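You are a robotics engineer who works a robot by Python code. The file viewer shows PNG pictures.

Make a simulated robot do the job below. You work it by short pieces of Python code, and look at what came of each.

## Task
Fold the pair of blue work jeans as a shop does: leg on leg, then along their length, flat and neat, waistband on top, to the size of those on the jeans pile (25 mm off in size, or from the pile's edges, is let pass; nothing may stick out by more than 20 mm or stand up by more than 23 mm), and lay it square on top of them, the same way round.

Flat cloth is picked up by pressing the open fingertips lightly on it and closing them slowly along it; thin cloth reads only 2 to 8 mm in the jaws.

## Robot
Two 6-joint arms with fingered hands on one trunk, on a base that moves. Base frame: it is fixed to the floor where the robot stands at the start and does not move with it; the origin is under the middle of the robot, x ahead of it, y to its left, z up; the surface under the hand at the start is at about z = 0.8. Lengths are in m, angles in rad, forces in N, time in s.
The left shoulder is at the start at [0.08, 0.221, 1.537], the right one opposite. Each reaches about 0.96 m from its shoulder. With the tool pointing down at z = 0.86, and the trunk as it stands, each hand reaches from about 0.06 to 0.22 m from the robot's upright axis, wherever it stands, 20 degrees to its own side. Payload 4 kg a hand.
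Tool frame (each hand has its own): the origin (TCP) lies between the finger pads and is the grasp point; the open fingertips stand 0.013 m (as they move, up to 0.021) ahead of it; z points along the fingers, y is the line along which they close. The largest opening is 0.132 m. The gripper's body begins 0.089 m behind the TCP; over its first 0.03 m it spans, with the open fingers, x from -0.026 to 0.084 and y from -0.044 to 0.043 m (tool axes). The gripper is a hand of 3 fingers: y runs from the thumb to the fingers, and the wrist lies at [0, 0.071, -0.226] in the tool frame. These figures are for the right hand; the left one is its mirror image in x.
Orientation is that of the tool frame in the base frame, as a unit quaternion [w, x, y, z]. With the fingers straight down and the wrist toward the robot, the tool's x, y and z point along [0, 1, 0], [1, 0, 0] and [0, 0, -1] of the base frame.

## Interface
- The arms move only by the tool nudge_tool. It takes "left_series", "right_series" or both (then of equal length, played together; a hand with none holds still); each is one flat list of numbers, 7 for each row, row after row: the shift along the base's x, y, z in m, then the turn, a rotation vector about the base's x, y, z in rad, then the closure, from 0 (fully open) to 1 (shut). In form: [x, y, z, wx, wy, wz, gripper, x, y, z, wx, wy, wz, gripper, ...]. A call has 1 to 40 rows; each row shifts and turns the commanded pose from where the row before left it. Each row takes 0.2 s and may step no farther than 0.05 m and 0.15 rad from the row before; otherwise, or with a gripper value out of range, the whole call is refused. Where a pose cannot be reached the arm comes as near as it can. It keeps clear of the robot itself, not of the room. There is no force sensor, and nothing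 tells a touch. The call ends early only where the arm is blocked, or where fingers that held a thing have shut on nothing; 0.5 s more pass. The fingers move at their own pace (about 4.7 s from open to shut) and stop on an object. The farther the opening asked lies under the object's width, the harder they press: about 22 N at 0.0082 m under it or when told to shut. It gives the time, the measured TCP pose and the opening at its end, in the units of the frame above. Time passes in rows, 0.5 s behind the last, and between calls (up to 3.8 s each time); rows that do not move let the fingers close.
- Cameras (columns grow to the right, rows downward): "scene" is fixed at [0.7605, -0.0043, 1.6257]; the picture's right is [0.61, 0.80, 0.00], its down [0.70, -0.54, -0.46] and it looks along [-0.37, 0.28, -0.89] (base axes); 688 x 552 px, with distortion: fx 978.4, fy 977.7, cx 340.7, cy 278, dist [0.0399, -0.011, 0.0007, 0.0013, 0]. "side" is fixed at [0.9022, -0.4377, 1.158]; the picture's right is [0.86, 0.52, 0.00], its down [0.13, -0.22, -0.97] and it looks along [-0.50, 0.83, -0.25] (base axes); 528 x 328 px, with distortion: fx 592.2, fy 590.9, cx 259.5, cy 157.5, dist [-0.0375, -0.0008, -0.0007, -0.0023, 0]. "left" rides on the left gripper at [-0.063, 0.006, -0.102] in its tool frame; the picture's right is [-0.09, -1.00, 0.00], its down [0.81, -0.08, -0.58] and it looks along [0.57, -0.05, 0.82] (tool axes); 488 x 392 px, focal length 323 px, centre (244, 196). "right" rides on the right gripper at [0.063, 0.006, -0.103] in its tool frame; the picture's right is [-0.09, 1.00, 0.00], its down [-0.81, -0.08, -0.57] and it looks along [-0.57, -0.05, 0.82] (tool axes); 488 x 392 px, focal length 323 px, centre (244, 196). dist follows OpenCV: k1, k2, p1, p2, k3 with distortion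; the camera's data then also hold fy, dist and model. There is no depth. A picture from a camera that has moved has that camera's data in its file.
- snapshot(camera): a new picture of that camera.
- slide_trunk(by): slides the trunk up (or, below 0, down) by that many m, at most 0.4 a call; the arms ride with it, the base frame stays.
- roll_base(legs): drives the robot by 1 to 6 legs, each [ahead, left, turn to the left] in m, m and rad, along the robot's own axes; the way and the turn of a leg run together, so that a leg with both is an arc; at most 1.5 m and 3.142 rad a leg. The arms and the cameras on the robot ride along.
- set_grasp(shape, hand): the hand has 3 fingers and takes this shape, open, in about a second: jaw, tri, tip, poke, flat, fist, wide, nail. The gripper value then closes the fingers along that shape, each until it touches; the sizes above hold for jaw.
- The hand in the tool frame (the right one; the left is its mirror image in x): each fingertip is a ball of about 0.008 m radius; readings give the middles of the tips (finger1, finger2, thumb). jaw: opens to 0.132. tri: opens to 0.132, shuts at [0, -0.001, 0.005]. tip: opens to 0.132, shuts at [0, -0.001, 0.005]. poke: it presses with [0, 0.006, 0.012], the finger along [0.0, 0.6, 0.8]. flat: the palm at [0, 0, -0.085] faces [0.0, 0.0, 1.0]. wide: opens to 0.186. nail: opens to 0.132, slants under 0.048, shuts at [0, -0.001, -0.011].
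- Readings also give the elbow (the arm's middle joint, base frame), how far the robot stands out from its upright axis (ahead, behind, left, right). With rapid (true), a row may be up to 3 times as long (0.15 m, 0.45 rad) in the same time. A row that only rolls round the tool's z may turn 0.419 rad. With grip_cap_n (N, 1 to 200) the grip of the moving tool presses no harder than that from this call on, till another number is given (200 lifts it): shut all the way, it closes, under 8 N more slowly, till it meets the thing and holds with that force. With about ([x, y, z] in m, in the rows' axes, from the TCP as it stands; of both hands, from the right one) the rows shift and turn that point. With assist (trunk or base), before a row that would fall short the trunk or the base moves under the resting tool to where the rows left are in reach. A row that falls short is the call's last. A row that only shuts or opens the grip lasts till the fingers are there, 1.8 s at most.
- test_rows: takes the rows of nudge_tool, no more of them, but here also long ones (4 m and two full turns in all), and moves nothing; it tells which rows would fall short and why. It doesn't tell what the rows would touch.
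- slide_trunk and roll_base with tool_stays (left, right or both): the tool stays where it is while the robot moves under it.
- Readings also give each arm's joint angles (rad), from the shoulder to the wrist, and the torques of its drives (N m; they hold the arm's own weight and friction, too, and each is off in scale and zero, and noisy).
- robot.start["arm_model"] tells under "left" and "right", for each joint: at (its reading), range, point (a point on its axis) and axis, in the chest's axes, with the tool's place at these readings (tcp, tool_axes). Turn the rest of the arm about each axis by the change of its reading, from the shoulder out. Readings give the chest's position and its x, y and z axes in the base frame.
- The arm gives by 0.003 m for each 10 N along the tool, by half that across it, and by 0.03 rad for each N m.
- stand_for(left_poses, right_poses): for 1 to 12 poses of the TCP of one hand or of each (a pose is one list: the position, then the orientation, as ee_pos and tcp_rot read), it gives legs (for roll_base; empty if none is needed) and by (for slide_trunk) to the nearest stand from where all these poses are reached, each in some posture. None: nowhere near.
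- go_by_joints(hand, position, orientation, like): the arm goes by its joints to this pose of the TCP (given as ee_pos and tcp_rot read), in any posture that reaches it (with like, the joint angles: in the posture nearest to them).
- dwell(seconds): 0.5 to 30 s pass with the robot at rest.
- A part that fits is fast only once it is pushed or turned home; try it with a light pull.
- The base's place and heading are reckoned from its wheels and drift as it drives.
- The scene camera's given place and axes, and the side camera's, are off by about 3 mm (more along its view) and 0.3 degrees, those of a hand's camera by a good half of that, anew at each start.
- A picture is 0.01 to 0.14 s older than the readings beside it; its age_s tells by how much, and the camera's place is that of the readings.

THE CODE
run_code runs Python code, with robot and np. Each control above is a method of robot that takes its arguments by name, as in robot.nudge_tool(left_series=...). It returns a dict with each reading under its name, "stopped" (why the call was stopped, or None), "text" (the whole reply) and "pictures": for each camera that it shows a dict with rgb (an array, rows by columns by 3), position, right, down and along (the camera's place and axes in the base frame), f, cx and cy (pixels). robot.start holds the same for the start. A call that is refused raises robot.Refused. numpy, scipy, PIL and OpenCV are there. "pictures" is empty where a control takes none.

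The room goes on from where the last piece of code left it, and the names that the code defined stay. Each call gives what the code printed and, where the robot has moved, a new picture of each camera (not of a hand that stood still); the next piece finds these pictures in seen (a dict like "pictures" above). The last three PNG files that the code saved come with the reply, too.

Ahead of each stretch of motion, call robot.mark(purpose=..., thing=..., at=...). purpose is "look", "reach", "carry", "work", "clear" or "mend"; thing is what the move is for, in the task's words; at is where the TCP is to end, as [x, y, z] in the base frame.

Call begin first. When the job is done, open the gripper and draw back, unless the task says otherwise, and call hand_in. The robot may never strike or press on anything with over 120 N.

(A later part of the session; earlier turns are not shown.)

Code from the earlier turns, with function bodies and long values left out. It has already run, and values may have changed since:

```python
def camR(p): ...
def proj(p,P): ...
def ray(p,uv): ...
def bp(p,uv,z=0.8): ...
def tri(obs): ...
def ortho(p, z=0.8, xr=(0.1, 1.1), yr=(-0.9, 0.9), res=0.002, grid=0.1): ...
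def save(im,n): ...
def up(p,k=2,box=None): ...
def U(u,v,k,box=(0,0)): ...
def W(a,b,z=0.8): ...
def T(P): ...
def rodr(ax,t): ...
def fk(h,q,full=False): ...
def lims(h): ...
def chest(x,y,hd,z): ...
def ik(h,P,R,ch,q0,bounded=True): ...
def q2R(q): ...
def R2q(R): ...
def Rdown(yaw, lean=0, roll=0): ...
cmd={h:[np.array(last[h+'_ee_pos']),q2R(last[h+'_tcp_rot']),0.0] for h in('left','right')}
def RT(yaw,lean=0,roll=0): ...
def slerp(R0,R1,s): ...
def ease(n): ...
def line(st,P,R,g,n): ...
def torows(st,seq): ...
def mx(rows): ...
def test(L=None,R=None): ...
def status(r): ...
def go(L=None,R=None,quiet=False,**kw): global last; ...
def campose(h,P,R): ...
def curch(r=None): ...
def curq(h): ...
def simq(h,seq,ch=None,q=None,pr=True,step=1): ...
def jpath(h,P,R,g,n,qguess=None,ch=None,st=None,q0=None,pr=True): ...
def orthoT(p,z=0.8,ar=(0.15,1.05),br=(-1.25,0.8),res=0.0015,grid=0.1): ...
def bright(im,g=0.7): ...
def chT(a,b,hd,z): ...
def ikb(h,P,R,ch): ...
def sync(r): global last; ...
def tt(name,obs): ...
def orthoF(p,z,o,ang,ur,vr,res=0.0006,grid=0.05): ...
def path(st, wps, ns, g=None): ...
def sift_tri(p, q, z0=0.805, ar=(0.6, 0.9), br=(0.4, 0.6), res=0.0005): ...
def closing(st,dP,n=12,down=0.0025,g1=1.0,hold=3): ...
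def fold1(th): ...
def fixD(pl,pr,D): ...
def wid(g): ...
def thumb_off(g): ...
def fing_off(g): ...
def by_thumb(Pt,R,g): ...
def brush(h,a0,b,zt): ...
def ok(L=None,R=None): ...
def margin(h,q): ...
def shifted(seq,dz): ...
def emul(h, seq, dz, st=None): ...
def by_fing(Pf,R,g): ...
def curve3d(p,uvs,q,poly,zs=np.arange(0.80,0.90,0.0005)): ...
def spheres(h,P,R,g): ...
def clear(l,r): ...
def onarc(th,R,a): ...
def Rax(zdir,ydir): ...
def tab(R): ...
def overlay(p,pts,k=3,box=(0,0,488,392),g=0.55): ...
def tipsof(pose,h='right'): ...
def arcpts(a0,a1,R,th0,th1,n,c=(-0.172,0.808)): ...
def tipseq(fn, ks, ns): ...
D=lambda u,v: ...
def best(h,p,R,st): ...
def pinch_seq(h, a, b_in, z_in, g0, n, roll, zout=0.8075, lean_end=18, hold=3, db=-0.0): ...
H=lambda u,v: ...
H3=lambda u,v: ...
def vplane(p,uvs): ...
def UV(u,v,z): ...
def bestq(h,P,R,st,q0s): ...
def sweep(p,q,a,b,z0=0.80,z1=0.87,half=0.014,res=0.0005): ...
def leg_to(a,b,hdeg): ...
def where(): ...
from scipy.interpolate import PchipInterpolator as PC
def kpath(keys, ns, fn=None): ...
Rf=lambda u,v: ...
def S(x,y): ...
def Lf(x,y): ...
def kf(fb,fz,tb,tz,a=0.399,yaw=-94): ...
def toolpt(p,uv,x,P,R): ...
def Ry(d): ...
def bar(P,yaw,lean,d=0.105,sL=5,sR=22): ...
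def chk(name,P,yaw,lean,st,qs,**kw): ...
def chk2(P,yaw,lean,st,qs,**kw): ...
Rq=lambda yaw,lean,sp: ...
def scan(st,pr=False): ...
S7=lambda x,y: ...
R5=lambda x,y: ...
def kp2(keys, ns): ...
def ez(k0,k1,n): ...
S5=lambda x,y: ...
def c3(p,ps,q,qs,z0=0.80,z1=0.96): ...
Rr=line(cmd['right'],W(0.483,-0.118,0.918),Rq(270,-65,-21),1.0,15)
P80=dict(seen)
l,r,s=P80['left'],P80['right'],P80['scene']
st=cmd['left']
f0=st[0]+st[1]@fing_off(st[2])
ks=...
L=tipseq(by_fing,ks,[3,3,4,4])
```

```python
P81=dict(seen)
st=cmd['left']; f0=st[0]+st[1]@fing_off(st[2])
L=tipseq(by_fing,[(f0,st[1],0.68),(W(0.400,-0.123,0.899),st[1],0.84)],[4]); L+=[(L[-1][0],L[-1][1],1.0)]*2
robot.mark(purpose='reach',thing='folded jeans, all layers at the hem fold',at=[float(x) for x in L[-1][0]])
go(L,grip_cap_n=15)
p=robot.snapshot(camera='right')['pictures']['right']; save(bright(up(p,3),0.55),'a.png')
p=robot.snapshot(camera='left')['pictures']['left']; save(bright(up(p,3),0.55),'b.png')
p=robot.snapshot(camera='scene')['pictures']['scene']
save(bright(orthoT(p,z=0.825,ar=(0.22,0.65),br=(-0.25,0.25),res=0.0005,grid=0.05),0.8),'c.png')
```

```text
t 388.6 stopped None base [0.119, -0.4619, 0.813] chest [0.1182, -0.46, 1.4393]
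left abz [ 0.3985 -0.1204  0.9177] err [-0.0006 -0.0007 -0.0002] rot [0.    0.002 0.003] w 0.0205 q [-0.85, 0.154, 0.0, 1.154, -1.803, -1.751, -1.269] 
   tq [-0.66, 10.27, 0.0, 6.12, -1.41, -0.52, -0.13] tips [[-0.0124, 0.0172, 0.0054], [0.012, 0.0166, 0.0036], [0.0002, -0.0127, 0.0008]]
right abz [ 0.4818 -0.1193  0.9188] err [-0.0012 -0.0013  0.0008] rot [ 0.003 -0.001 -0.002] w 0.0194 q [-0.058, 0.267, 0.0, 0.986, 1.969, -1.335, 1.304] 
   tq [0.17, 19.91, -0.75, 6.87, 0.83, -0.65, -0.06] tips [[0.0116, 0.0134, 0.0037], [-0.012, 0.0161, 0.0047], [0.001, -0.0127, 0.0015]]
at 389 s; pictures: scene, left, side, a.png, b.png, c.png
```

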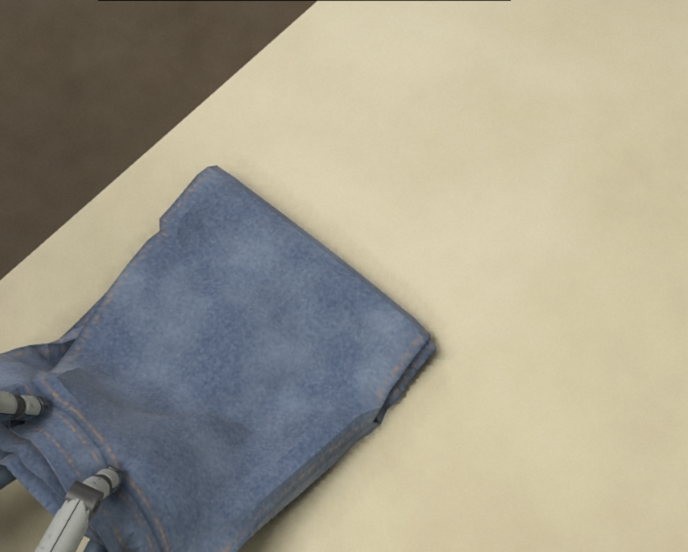

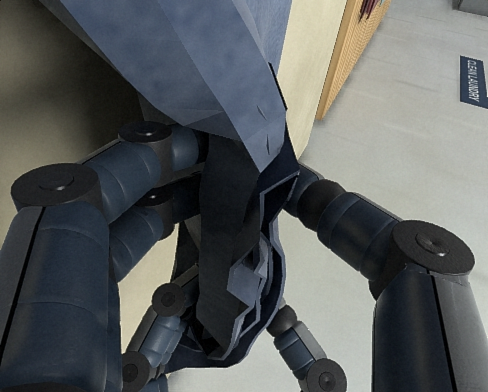

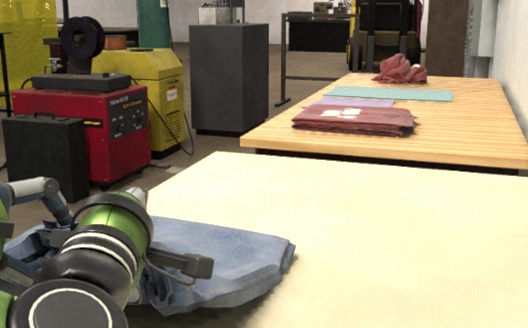

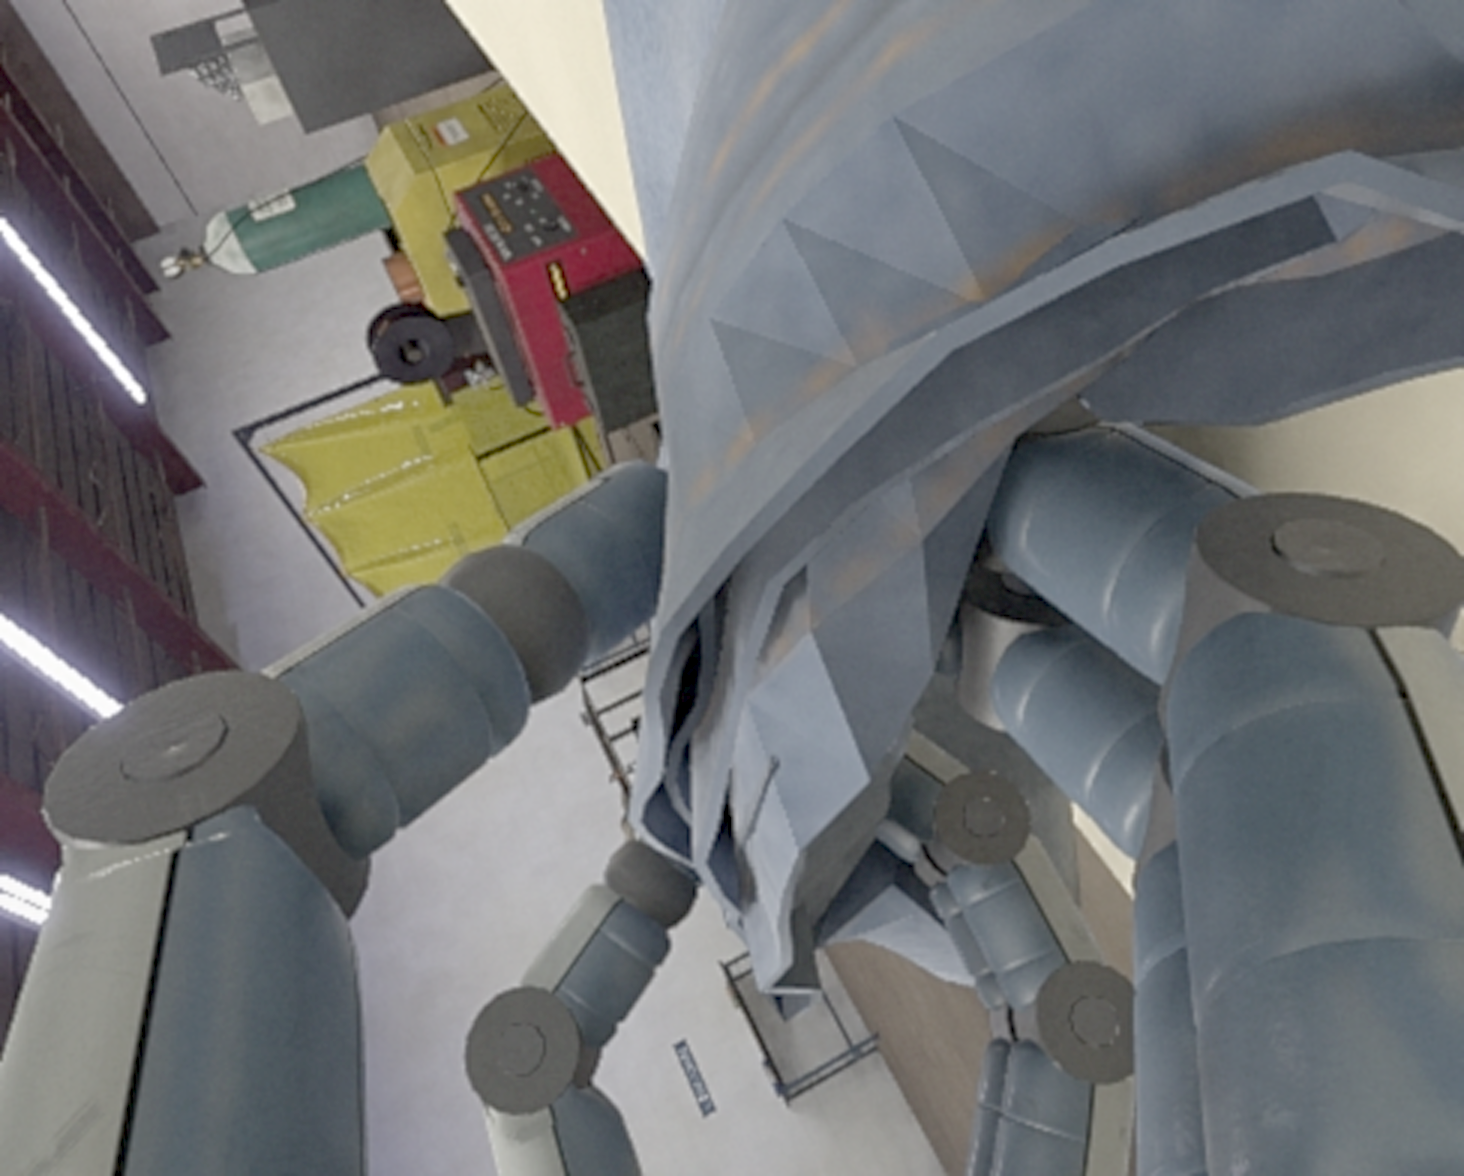

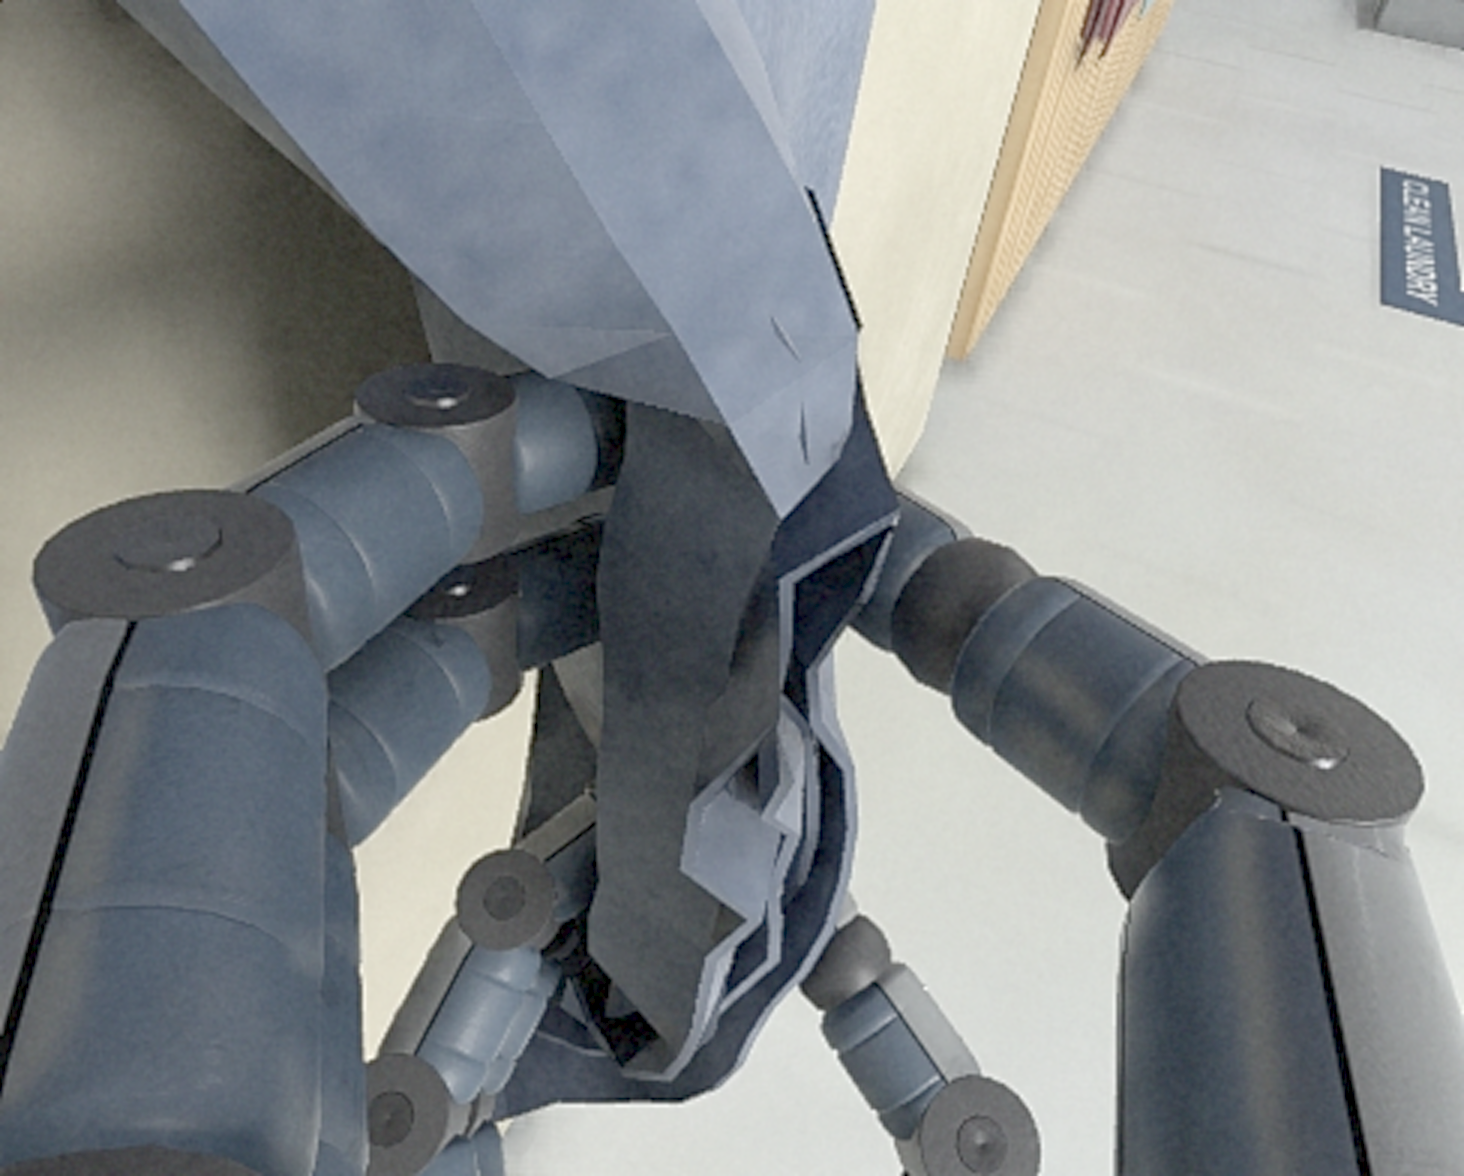

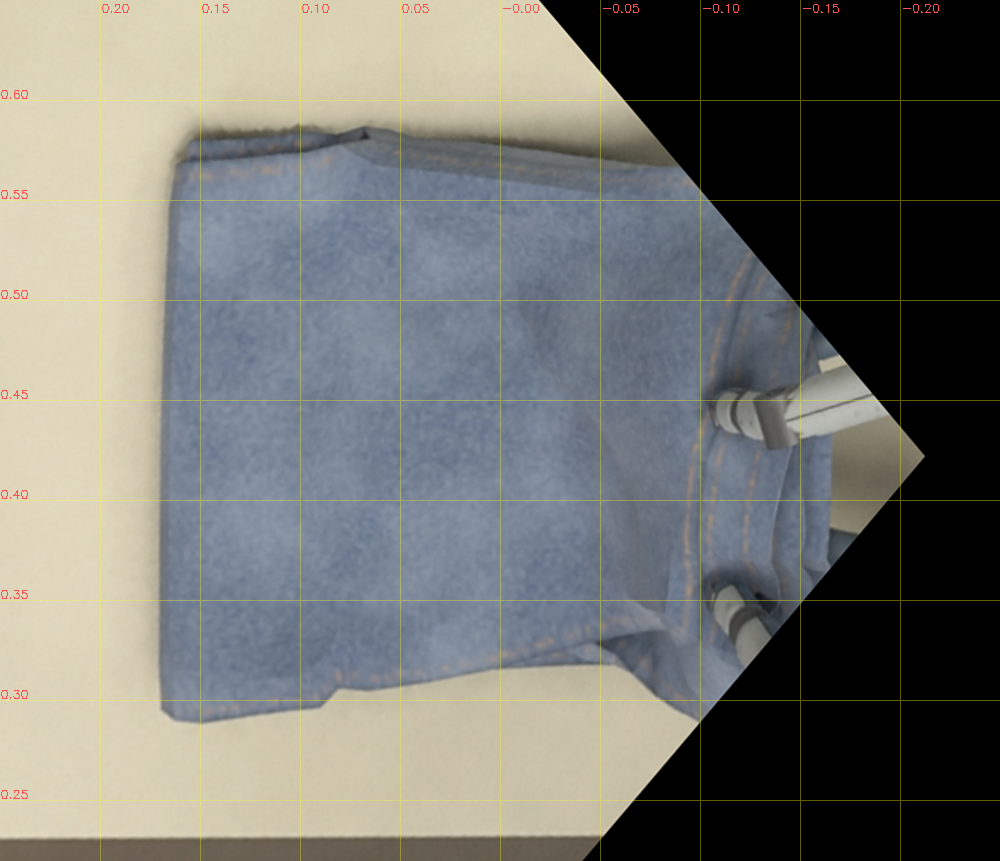

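```python
P82=dict(seen)
Pb0=(cmd['left'][0]+cmd['right'][0])/2; Rb0=RT(270,-65,0)
REL={h:(Rb0.T@(cmd[h][0]-Pb0),Rb0.T@cmd[h][1]) for h in('left','right')}
print(T(Pb0),REL['left'][0],REL['right'][0])
def barp(P,yaw,lean,rho=0,g=1.0):
    R=RT(yaw,lean,0)@Ry(rho); return [(P+R@REL[h][0],R@REL[h][1],g) for h in('left','right')]
def barpath(keys,ns):
    # keys: (a,b,z,yaw,lean,rho)
    ts=np.r_[0,np.cumsum(ns)]; f=PC(ts,np.array(keys,float)); o=[barp(W(*k[:3]),*k[3:]) for k in f(np.arange(1,ts[-1]+1))]
    return [x[0] for x in o],[x[1] for x in o]
print([T(x[0]).round(4) for x in barp(W(0.44,0,1.2),270,0,-4)])
keys=[(*T(Pb0),270,-65,0),(0.442,-0.082,1.010,270,-45,-2),(0.448,-0.025,1.130,270,-28,-4),(0.462,0.020,1.245,269,-18,-4)]
L,Rr=barpath(keys,[6,5,6])
ql,_=simq('left',L,step=4); qr,_=simq('right',Rr,step=4); ok(L,Rr)
st1=(0.045,-0.60,-8,1.439); qs=[ql[-1],qr[-1]]; stn=(0.018,-0.477,34.3,1.439)
def chk3(nm,P,yaw,lean,st,qs):
    o=[ik(h,x[0],x[1],chT(*st),q) for h,x,q in zip(('left','right'),barp(P,yaw,lean,-4),qs)]
    print(nm,o[0][0].round(2),o[1][0].round(2),round(o[0][1],4),round(o[1][1],4)); return [o[0][0],o[1][0]]
qs=chk3('turn1',W(0.56,-0.03,1.25),250,-18,stn,qs)
qs=chk3('turn2',W(0.655,-0.11,1.25),230.3,-18,stn,qs)
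for nm,P,ln in [('pre',UV(0.25,0.135,1.25),-18),('touch',UV(0.36,0.135,1.20),-16),('a',UV(0.28,0.135,1.12),-14),('mid',UV(0.18,0.135,1.04),-20),('low',UV(0.09,0.135,0.95),-35),('down',UV(0.05,0.135,0.885),-55)]:
    qs=chk3(nm,P,188,ln,st1,qs)
```

```text
[ 0.4411 -0.1188  0.9179] [-0.0419  0.0004 -0.0007] [ 0.0419 -0.0004  0.0007]
[array([ 0.3982, -0.0004,  1.2036]), array([0.4818, 0.0004, 1.1964])]
0 [-0.83  0.13  1.26 -1.76 -1.7  -1.34] 0.0000
4 [-0.73  0.09  1.65 -1.55 -1.6  -1.65] 0.0000
8 [-0.56  0.21  1.93 -1.27 -1.61 -2.05] 0.0000
12 [-0.4   0.43  2.02 -1.06 -1.75 -2.37] 0.0000
16 [-0.3   0.65  1.98 -0.95 -1.87 -2.53] 0.0000
0 [-0.07  0.27  1.06  1.9  -1.27  1.42] 0.0000
4 [-0.13  0.3   1.35  1.55 -1.15  1.9 ] 0.0000
8 [-0.22  0.5   1.43  1.17 -1.22  2.41] 0.0000
12 [-0.28  0.76  1.33  0.96 -1.35  2.69] 0.0000
16 [-0.31  0.98  1.17  0.87 -1.43  2.81] 0.0000
L 17 (np.float64(0.0292), np.float64(0.066))
R 17 (np.float64(0.0285), np.float64(0.066))
every row is in reach
turn1 [-0.37  0.72  1.81 -0.74 -1.71 -2.56] [-0.17  0.88  1.38  0.73 -1.4   3.  ] 0.0 0.0
turn2 [-0.46  0.83  1.58 -0.54 -1.51 -2.61] [ 0.02  0.81  1.5   0.68 -1.38  3.  ] 0.0 0.028
pre [-0.48  0.91  1.4  -0.55 -1.43 -2.55] [ 0.05  0.88  1.36  0.68 -1.34  3.  ] 0.0 0.015
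touch [-0.36  1.12  0.81 -0.5  -1.09 -2.44] [-0.01  1.21  0.55  0.71 -0.94  2.8 ] 0.0 0.0
a [-0.43  0.83  1.16 -0.52 -1.2  -2.42] [ 0.02  0.83  1.09  0.65 -1.12  2.92] 0.0 0.0
mid [-0.57  0.5   1.47 -0.7  -1.18 -2.27] [ 0.09  0.43  1.51  0.75 -1.09  2.82] 0.0 0.0
low [-0.79  0.23  1.49 -1.18 -1.06 -1.81] [ 0.2   0.07  1.63  1.19 -0.88  2.28] 0.0 0.0
down [-0.95  0.2   1.11 -1.77 -1.19 -1.2 ] [ 0.3  -0.04  1.36  1.91 -0.98  1.42] 0.0 0.0
at 389 s; pictures: scene, side
```

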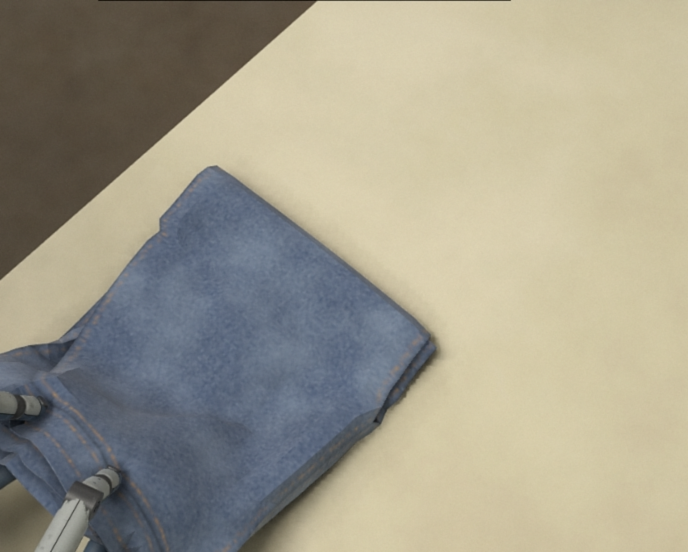

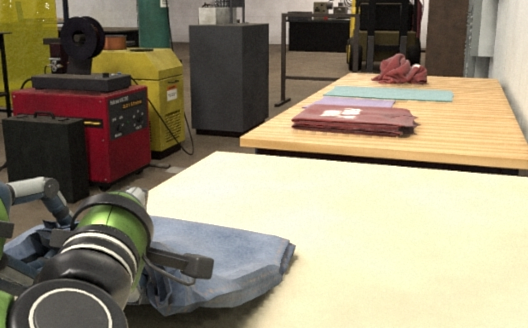

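```python
keys=[(*T(Pb0),270,-65,0),(0.442,-0.082,1.010,270,-45,-2),(0.448,-0.025,1.130,270,-28,-4)]
L,Rr=barpath(keys,[6,6])
robot.mark(purpose='carry',thing='folded jeans, to the jeans pile',at=[float(x) for x in L[-1][0]])
go(L,Rr,grip_cap_n=16); bark=keys[-1]
for h,n in (('left','a.png'),('right','b.png')):
    p=robot.snapshot(camera=h)['pictures'][h]; save(bright(up(p,3),0.55),n)
p=robot.snapshot(camera='side')['pictures']['side']; save(bright(up(p,4,(0,0,330,328)),0.7),'c.png')
```

```text
t 391.9 stopped None base [0.1189, -0.4619, 0.813] chest [0.1188, -0.4579, 1.4392]
left abz [ 0.4059 -0.0264  1.1325] err [-0.0003  0.0007 -0.0005] rot [0.001 0.001 0.002] w 0.0173 q [-0.476, 0.307, 0.0, 2.016, -1.159, -1.681, -2.236] 
   tq [-1.03, 13.62, -0.15, 6.51, -1.22, 0.9, -0.04] tips [[-0.0124, 0.0172, 0.0054], [0.0125, 0.0166, 0.0051], [-0.0006, -0.0108, 0.0015]]
right abz [ 0.4888 -0.0231  1.1278] err [-0.001  -0.0001  0.0008] rot [0.003 0.    0.   ] w 0.0158 q [-0.255, 0.618, 0.0, 1.424, 1.044, -1.297, 2.597] 
   tq [-0.28, 30.09, -0.15, 9.07, 0.94, 0.82, 0.0] tips [[0.0121, 0.0136, 0.0048], [-0.0123, 0.0169, 0.0053], [-0.0001, -0.0108, 0.0008]]
at 393 s; pictures: scene, right, left, side, a.png, b.png, c.png
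```

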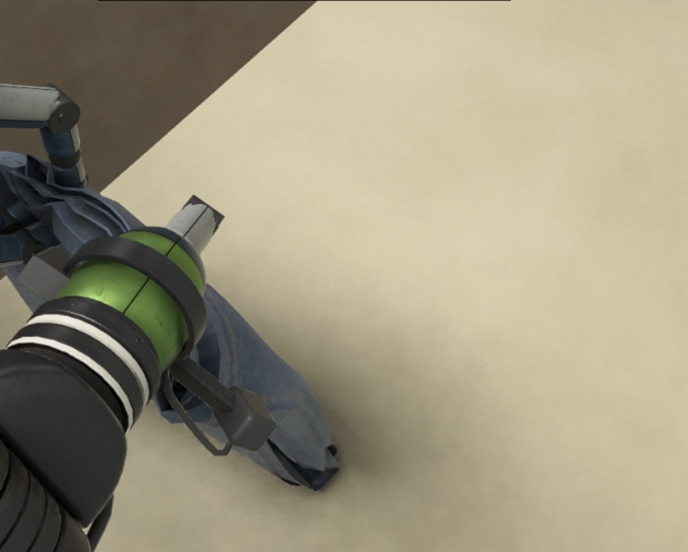

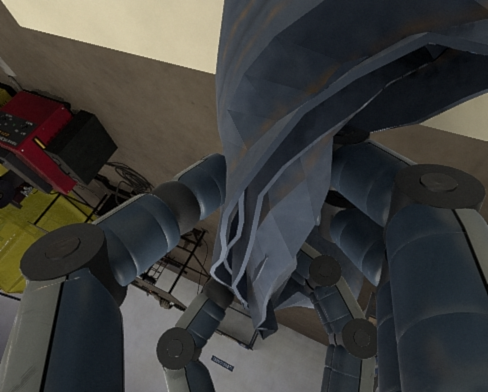

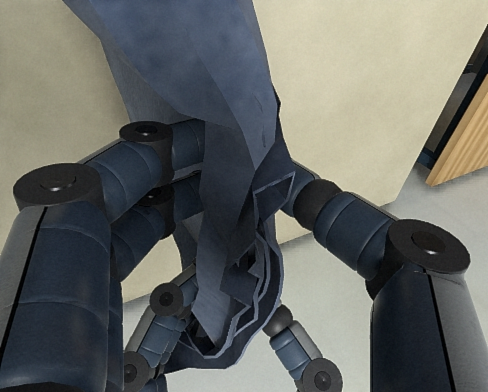

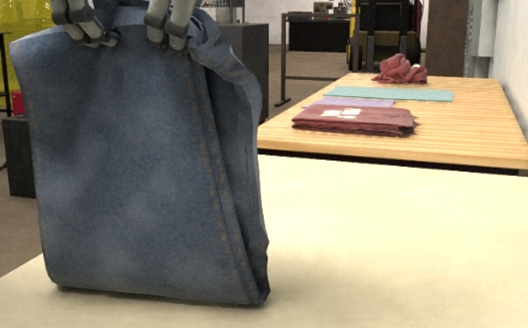

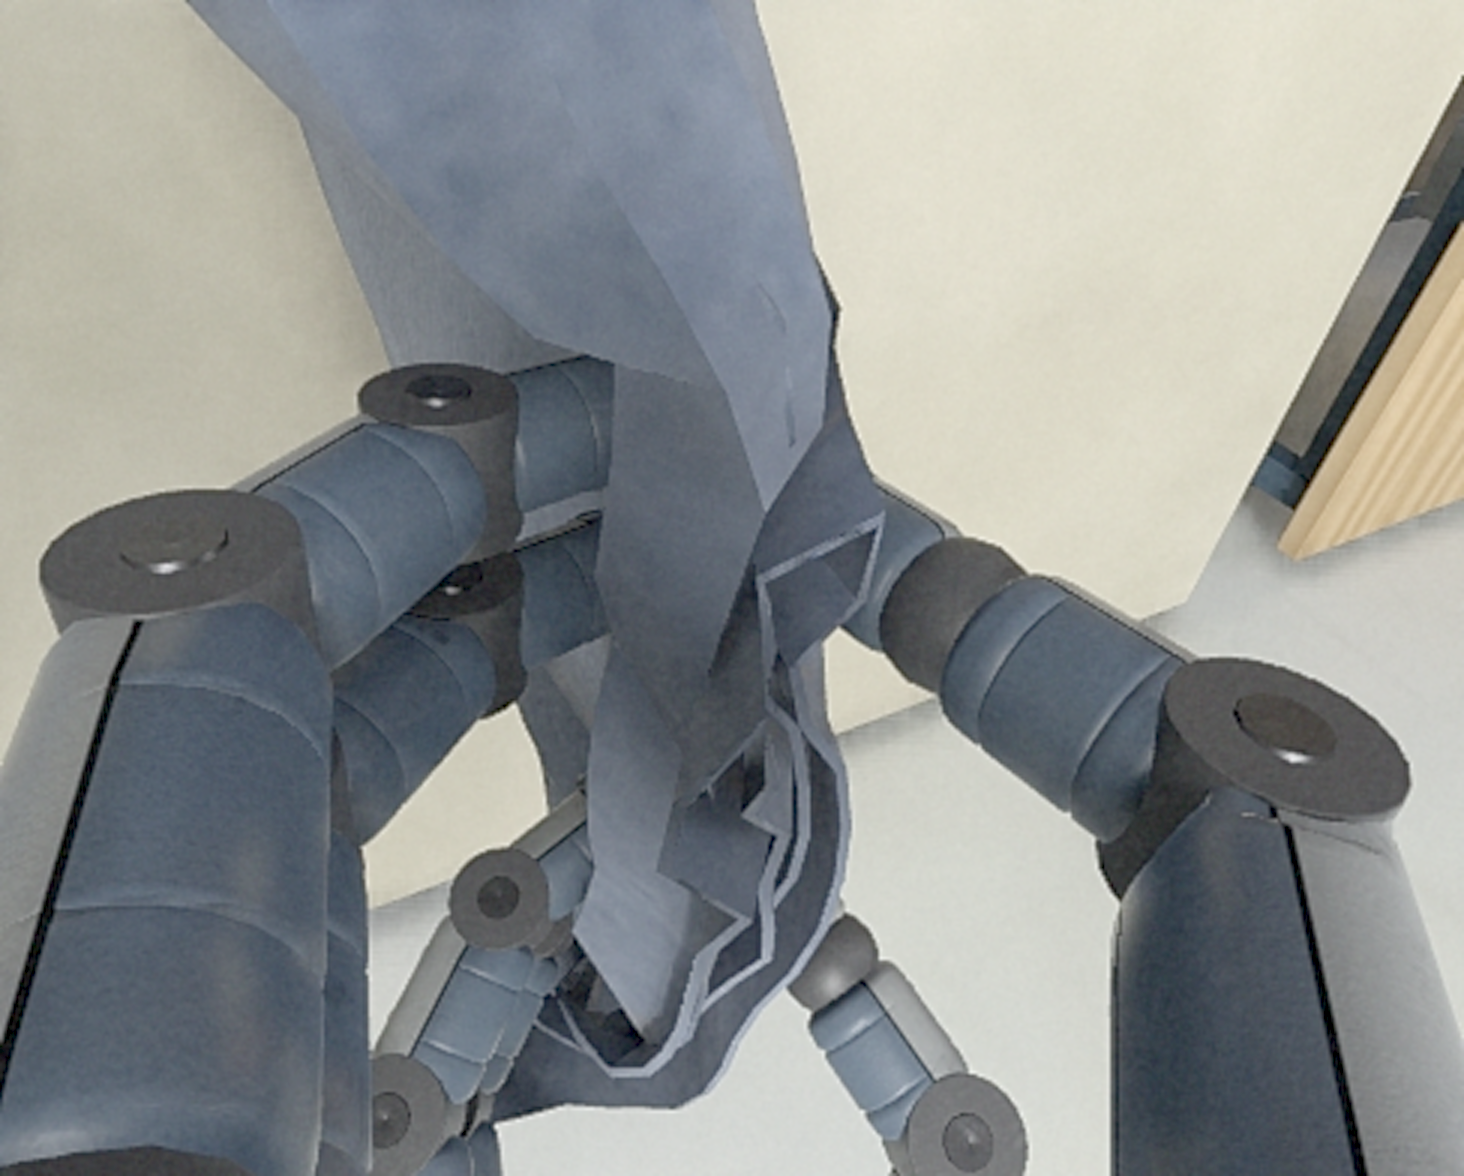

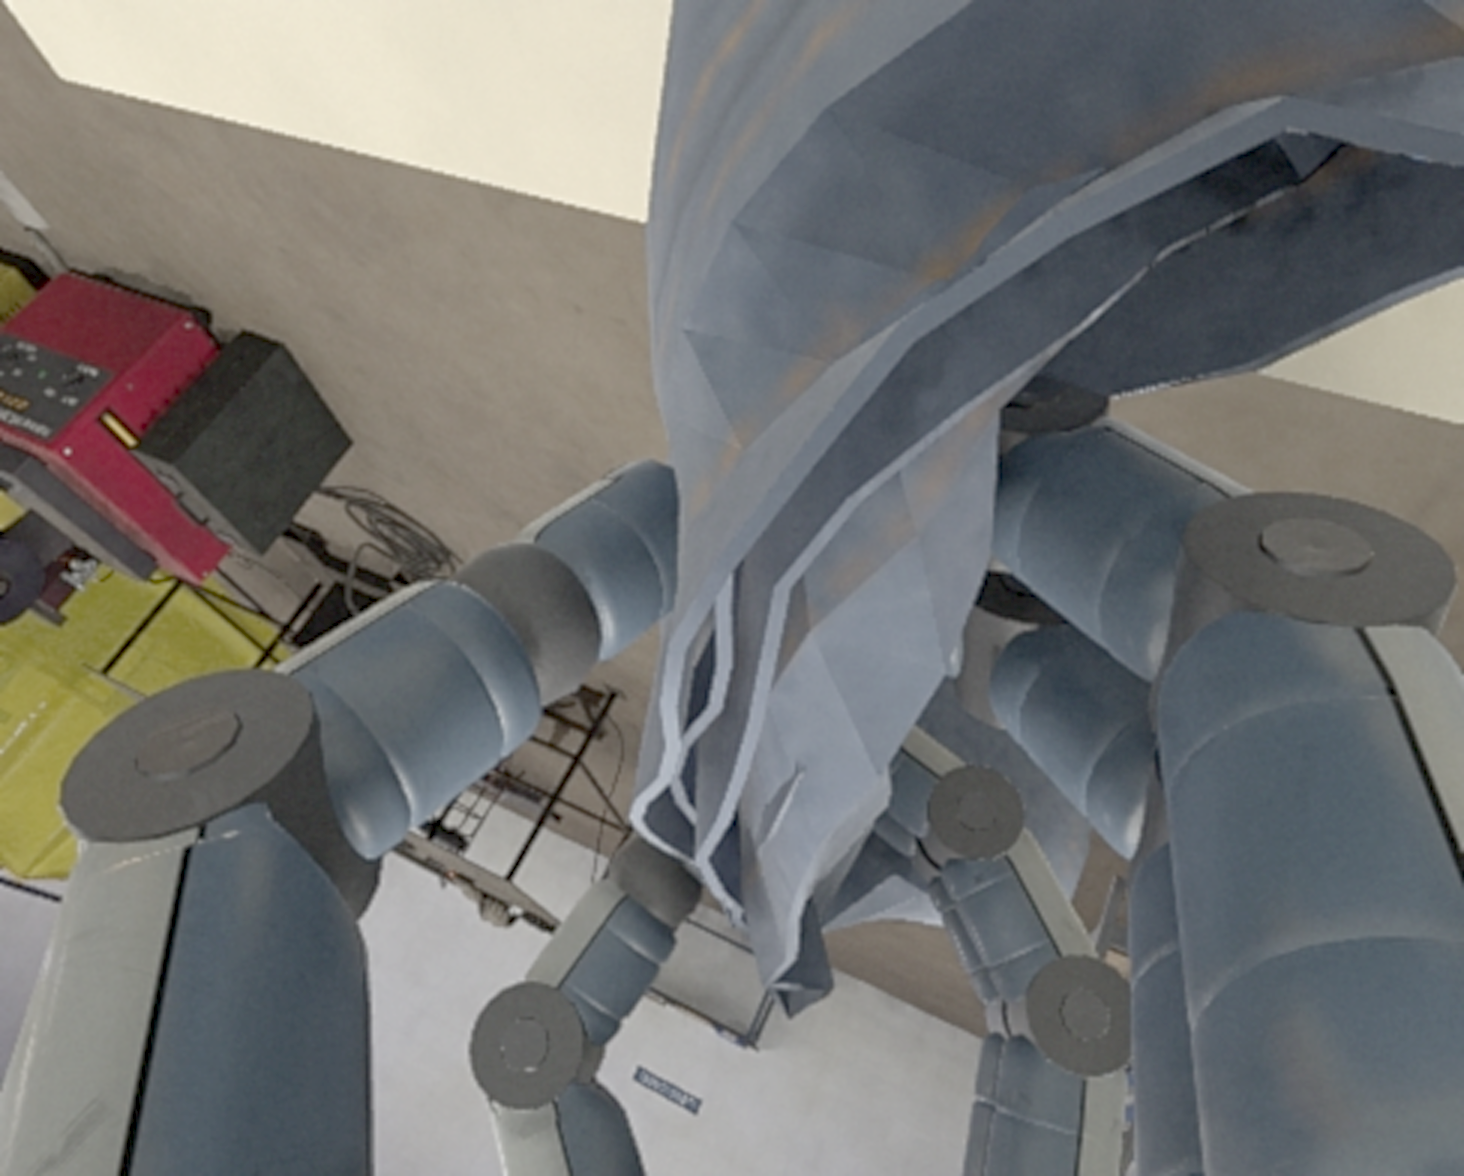

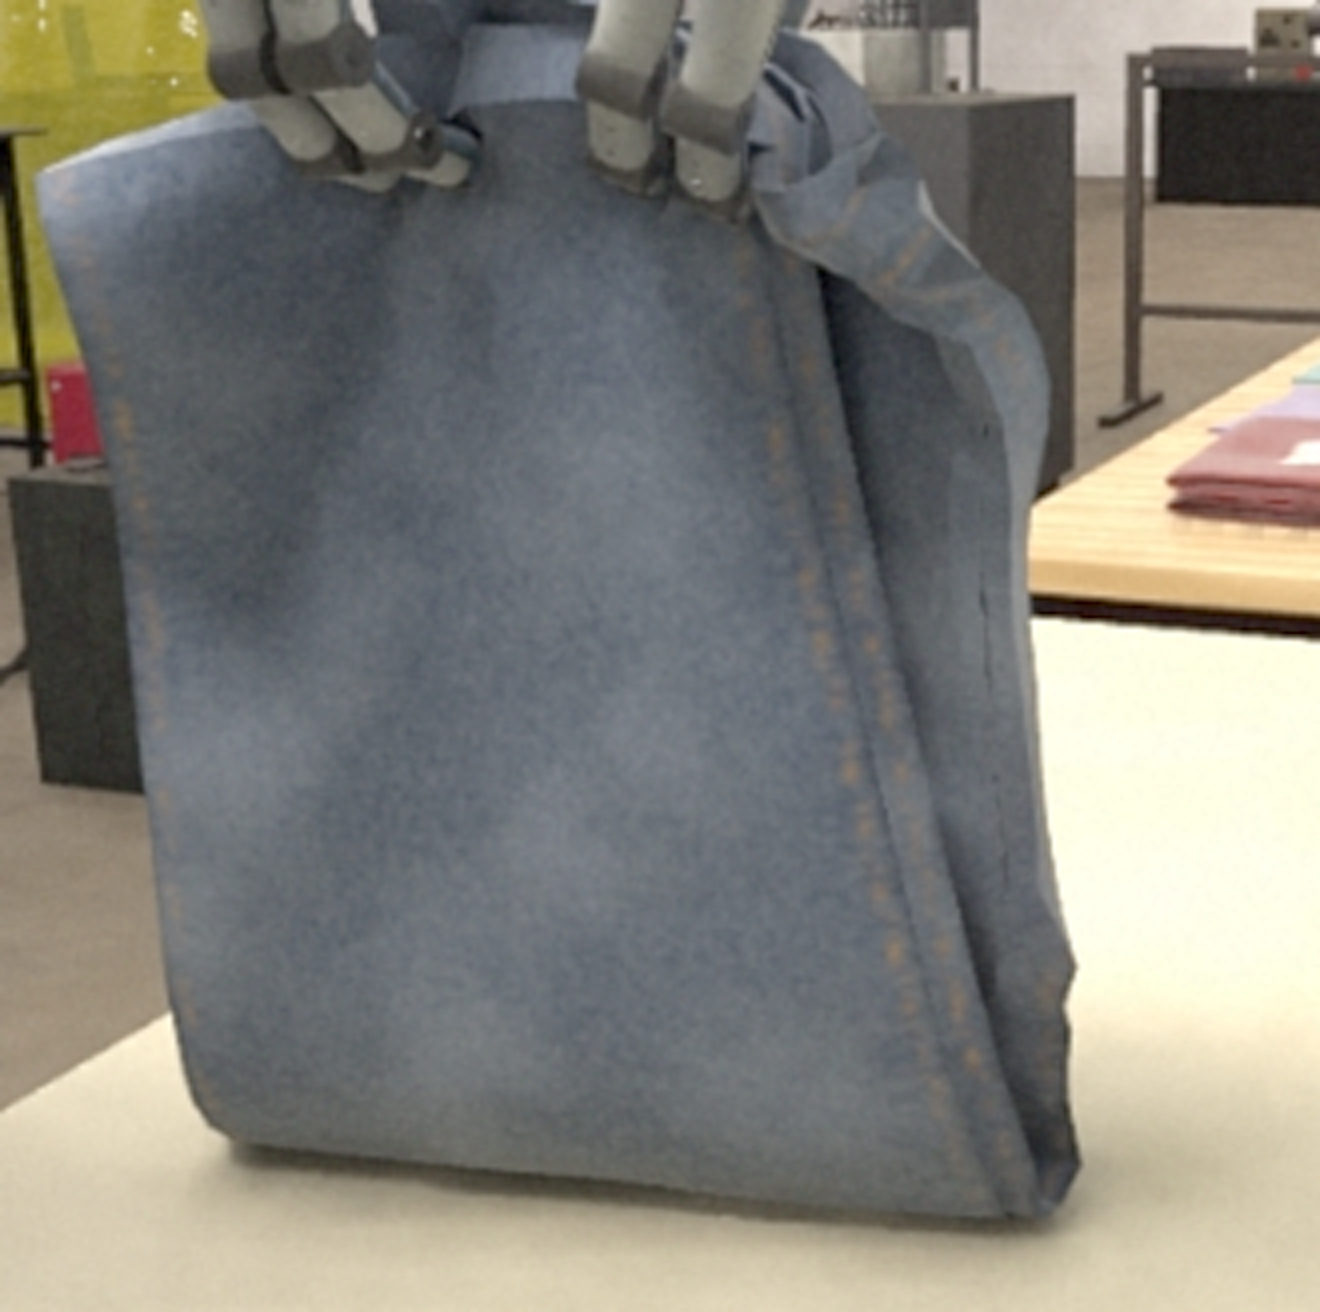

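```python
P83=dict(seen)
def marg(st):
    qs=[np.array([-0.4,1.0,1.0,-0.5,-1.1,-2.5]),np.array([0,1.0,1.0,0.7,-1.0,2.8])]; m7=9; el=9; w=0
    for P,ln in [(UV(0.365,0.135,1.19),-16),(UV(0.28,0.135,1.11),-14),(UV(0.18,0.135,1.03),-20),(UV(0.09,0.135,0.95),-35),(UV(0.045,0.135,0.885),-55)]:
        o=[ik(h,x[0],x[1],chT(*st),q) for h,x,q in zip(('left','right'),barp(P,188,ln,-4),qs)]; qs=[o[0][0],o[1][0]]
        m7=min(m7,3.002-qs[1][5]); el=min(el,qs[0][2],qs[1][2]); w=max(w,o[0][1],o[1][1])
    return round(m7,2),round(el,2),round(w,4)
for st in [(0.04,-0.60,-8,1.439),(0.04,-0.58,-5,1.439),(0.04,-0.56,-5,1.439),(0.04,-0.58,0,1.439),(0.05,-0.57,-5,1.439),(0.05,-0.57,-8,1.439)]: print(st,marg(st))
def rel(Pw,yaw,stfrom,stto):
    x=T(Pw); d=np.array([x[0]-stfrom[0],x[1]-stfrom[1]]); th=np.radians(stto[2]-stfrom[2]); c,s=np.cos(th),np.sin(th)
    return (stto[0]+c*d[0]-s*d[1],stto[1]+s*d[0]+c*d[1],x[2],yaw+stto[2]-stfrom[2])
st1=(0.045,-0.575,-5,1.439)
k=rel(UV(0.24,0.15,1.225),199,st1,stn); print(k)
keys=[bark,(0.50,-0.005,1.205,263,-20,-4),(k[0],k[1],k[2],k[3],-18,-4)]
L,Rr=barpath(keys,[5,9]); ql,_=simq('left',L,step=4); qr,_=simq('right',Rr,step=4); ok(L,Rr)
```

```text
(0.04, -0.6, -8, 1.439) (np.float64(0.36), np.float64(0.03), np.float64(0.1175))
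(0.04, -0.58, -5, 1.439) (np.float64(0.13), np.float64(0.33), np.float64(0.0))
(0.04, -0.56, -5, 1.439) (np.float64(0.16), np.float64(0.03), np.float64(0.0728))
(0.04, -0.58, 0, 1.439) (np.float64(0.1), np.float64(0.03), np.float64(0.0728))
(0.05, -0.57, -5, 1.439) (np.float64(0.13), np.float64(0.45), np.float64(0.0))
(0.05, -0.57, -8, 1.439) (np.float64(0.14), np.float64(0.45), np.float64(0.0))
(np.float64(0.7100144897776608), np.float64(-0.16395023481197485), np.float64(1.225), 238.3)
0 [-0.43  0.38  2.01 -1.09 -1.7  -2.31] 0.0000
4 [-0.37  0.58  1.92 -0.92 -1.74 -2.45] 0.0000
8 [-0.42  0.71  1.73 -0.82 -1.67 -2.44] 0.0000
12 [-0.56  0.88  1.39 -0.76 -1.53 -2.36] 0.0000
13 [-0.59  0.95  1.25 -0.75 -1.47 -2.32] 0.0000
0 [-0.26  0.69  1.37  1.   -1.31  2.65] 0.0000
4 [-0.24  0.86  1.27  0.87 -1.37  2.8 ] 0.0000
8 [-0.13  0.89  1.27  0.82 -1.38  2.85] 0.0000
12 [ 0.08  0.88  1.31  0.81 -1.41  2.88] 0.0000
13 [ 0.15  0.89  1.3   0.81 -1.41  2.88] 0.0000
L 14 (np.float64(0.0426), np.float64(0.061))
R 14 (np.float64(0.0441), np.float64(0.061))
every row is in reach
at 393 s; pictures: scene, side
```

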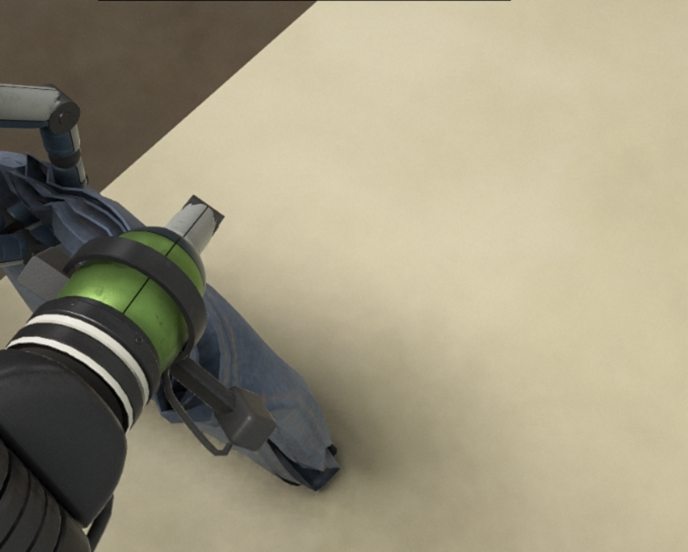

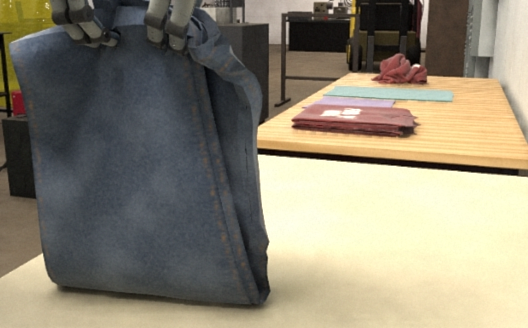

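```python
import inspect
robot.mark(purpose="carry",thing="folded blue work jeans",at=[float(x) for x in UV(0.042,0.135,0.885)])
if ok(L,Rr):
    r=go(L,Rr)
    bark=(0.710,-0.164,1.225,238.3,-18,-4)
```

```text
L 14 (np.float64(0.0426), np.float64(0.061))
R 14 (np.float64(0.0441), np.float64(0.061))
every row is in reach
t 396.6 stopped None base [0.119, -0.4619, 0.813] chest [0.1204, -0.4582, 1.4393]
left abz [ 0.6739 -0.1434  1.2277] err [ 0.0003 -0.0001 -0.0006] rot [0.004 0.002 0.003] w 0.0169 q [-0.6, 0.934, 0.0, 1.281, -0.759, -1.473, -2.325] 
   tq [-0.97, 24.2, 0.06, 7.2, -0.79, 1.06, -0.05] tips [[-0.0124, 0.0172, 0.0054], [0.0125, 0.0166, 0.0051], [-0.0006, -0.0108, 0.0015]]
right abz [ 0.7454 -0.1849  1.222 ] err [-0.0009 -0.0003  0.0003] rot [ 0.001 -0.002 -0.   ] w 0.0155 q [0.147, 0.867, 0.0, 1.339, 0.81, -1.419, 2.89] 
   tq [1.54, 34.02, -0.08, 8.35, 0.65, 0.95, 0.1] tips [[0.0119, 0.0135, 0.0044], [-0.0123, 0.0169, 0.0053], [-0.0001, -0.0108, 0.0008]]
at 397 s; pictures: scene, right, left, side
```

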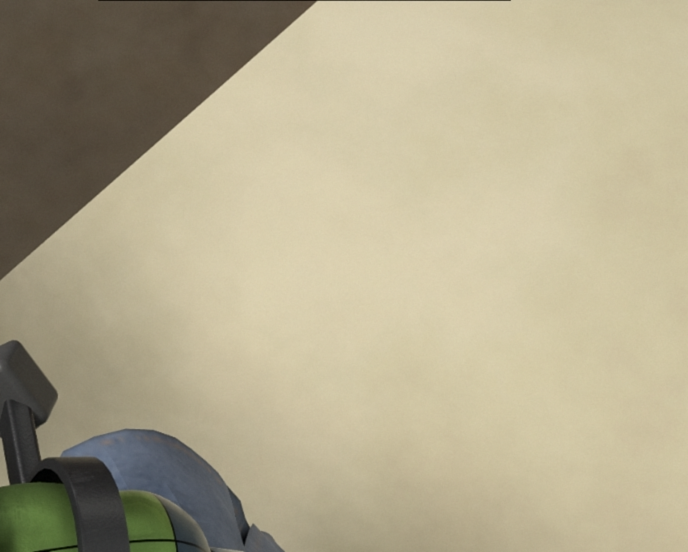

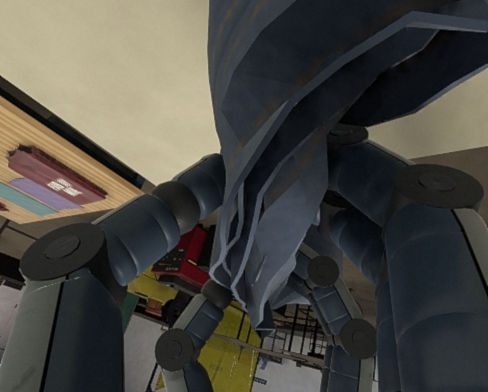

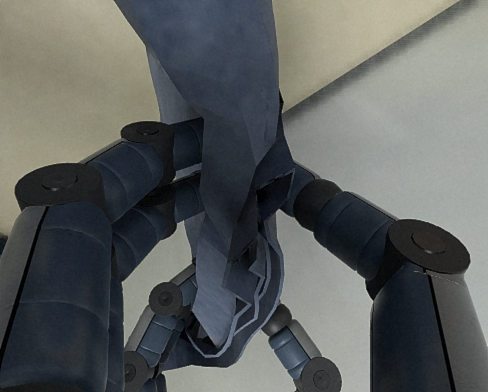

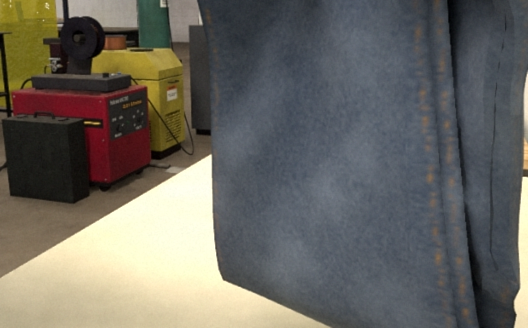

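```python
lg=leg_to(0.05,-0.57,-5); print(lg)
r=robot.roll_base(legs=[lg]); sync(r); status(r); where()
print(r['text'][:600])
def toUV(P):
    x=T(P); c,s=np.cos(np.radians(8)),np.sin(np.radians(8)); d=np.array([x[0]-0.562,x[1]+0.953])
    return np.array([c*d[0]+s*d[1],-s*d[0]+c*d[1],x[2]])
print(toUV(cmd['left'][0]),toUV(cmd['right'][0]))
```

```text
[0.0076403837719294775, -0.10039676611445986, -0.6855909646044138]
t 403.6 stopped None base [0.1632, -0.5462, 0.139] chest [0.1714, -0.5473, 1.4393]
left abz [ 0.7676 -0.7208  1.2272] err [0. 0. 0.] rot [0. 0. 0.] w 0.0169 q [-0.6, 0.932, 0.0, 1.283, -0.759, -1.473, -2.325] 
   tq [-0.64, 24.66, 0.0, 6.96, -0.89, 0.91, -0.13] tips [[-0.0124, 0.0172, 0.0054], [0.0125, 0.0166, 0.0051], [-0.0006, -0.0108, 0.0015]]
right abz [ 0.7979 -0.7983  1.2219] err [0. 0. 0.] rot [0. 0. 0.] w 0.0151 q [0.147, 0.867, 0.0, 1.339, 0.81, -1.419, 2.889] 
   tq [-0.29, 35.31, 0.06, 7.55, 0.55, 0.9, 0.08] tips [[0.0121, 0.0132, 0.0039], [-0.0124, 0.0162, 0.0058], [-0.0008, -0.0113, 0.0023]]
base [ 0.0431 -0.5684] hd -4.3
t: 403.6
left_ee_pos: [0.9035, -0.5407, 1.2272]
left_tcp_rot: [-0.114, 0.859, -0.484, 0.121]
left_grip_width: 0.0169
left_shape: jaw
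left_fingertips: [[-0.0124, 0.0172, 0.0054], [0.0125, 0.0166, 0.0051], [-0.0006, -0.0108, 0.0015]]
left_joint angles: [-0.6, 0.932, 0.0, 1.283, -0.759, -1.473, -2.325]
left_joint torques: [-0.64, 24.66, 0.0, 6.96, -0.89, 0.91, -0.13]
left_elbow: [0.503, -0.461, 1.246]
right_ee_pos: [0.9496, -0.61, 1.2219]
right_tcp_rot: [-0.238, 0.86, -0.438, -0.112]
right_grip_width: 0.0151
right_shape: jaw
right_fingertips: [[0.0121, 0.0132, 0.0039], [-0.0124, 0.0162, 0.0058], 
[0.2359 0.2014 1.2272] [0.2551 0.1204 1.2219]
at 404 s; pictures: scene, right, left, side
```

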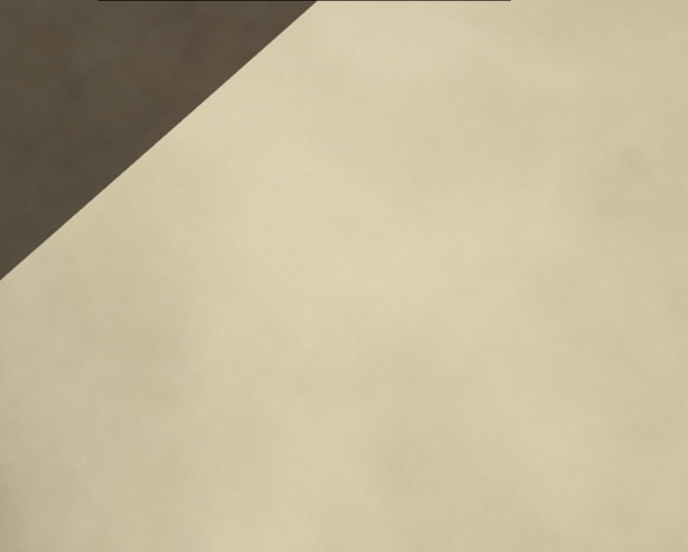

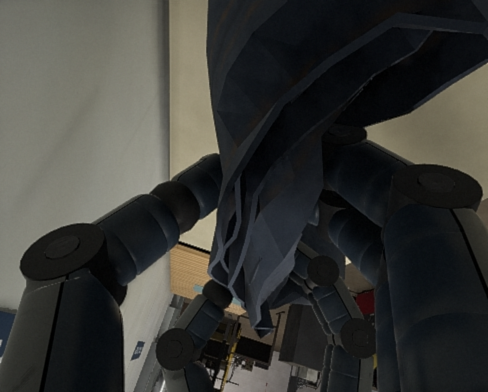

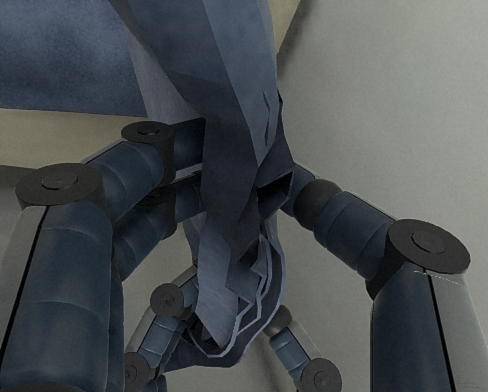

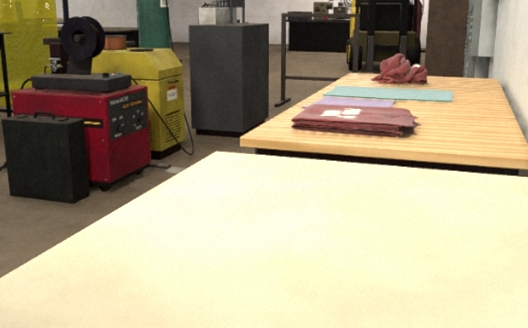

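```python
P84=dict(seen)
import cv2
def drawl(p,lines,k=2,g=1.5):
    im=np.ascontiguousarray(np.array(bright(up(p,k),g)))
    for a,b,col in lines:
        pts=np.linspace(a,b,60)
        for q in pts:
            d=q-np.array(p['position'])
            if d@np.array(p['along'])<0.02: continue
            uv=np.array(proj(p,q)).ravel()
            if np.all(np.abs(uv)<2000): cv2.circle(im,(int(round((uv[0]+0.5)*k-0.5)),int(round((uv[1]+0.5)*k-0.5))),1,col,-1)
    return im
pl=[(UV(0,0,0.848),UV(0.372,0,0.848),(255,0,0)),(UV(0,0.27,0.848),UV(0.372,0.27,0.848),(255,0,0)),(UV(0,0,0.848),UV(0,0.27,0.848),(255,0,0)),(UV(0.372,0,0.848),UV(0.372,0.27,0.848),(255,0,0))]
tl=[(W(0.217,-1.083),W(0.976,-1.083),(0,255,0)),(W(0.976,-1.083),W(0.976,0.5),(0,255,0)),(W(0.217,-1.083),W(0.217,0.5),(0,255,0))]
try:
    save(drawl(P84['left'],pl+tl),'l.png'); save(drawl(P84['right'],pl+tl),'r.png')
except Exception as e:
    import traceback; traceback.print_exc()
```

```text
at 404 s; pictures: l.png, r.png
```

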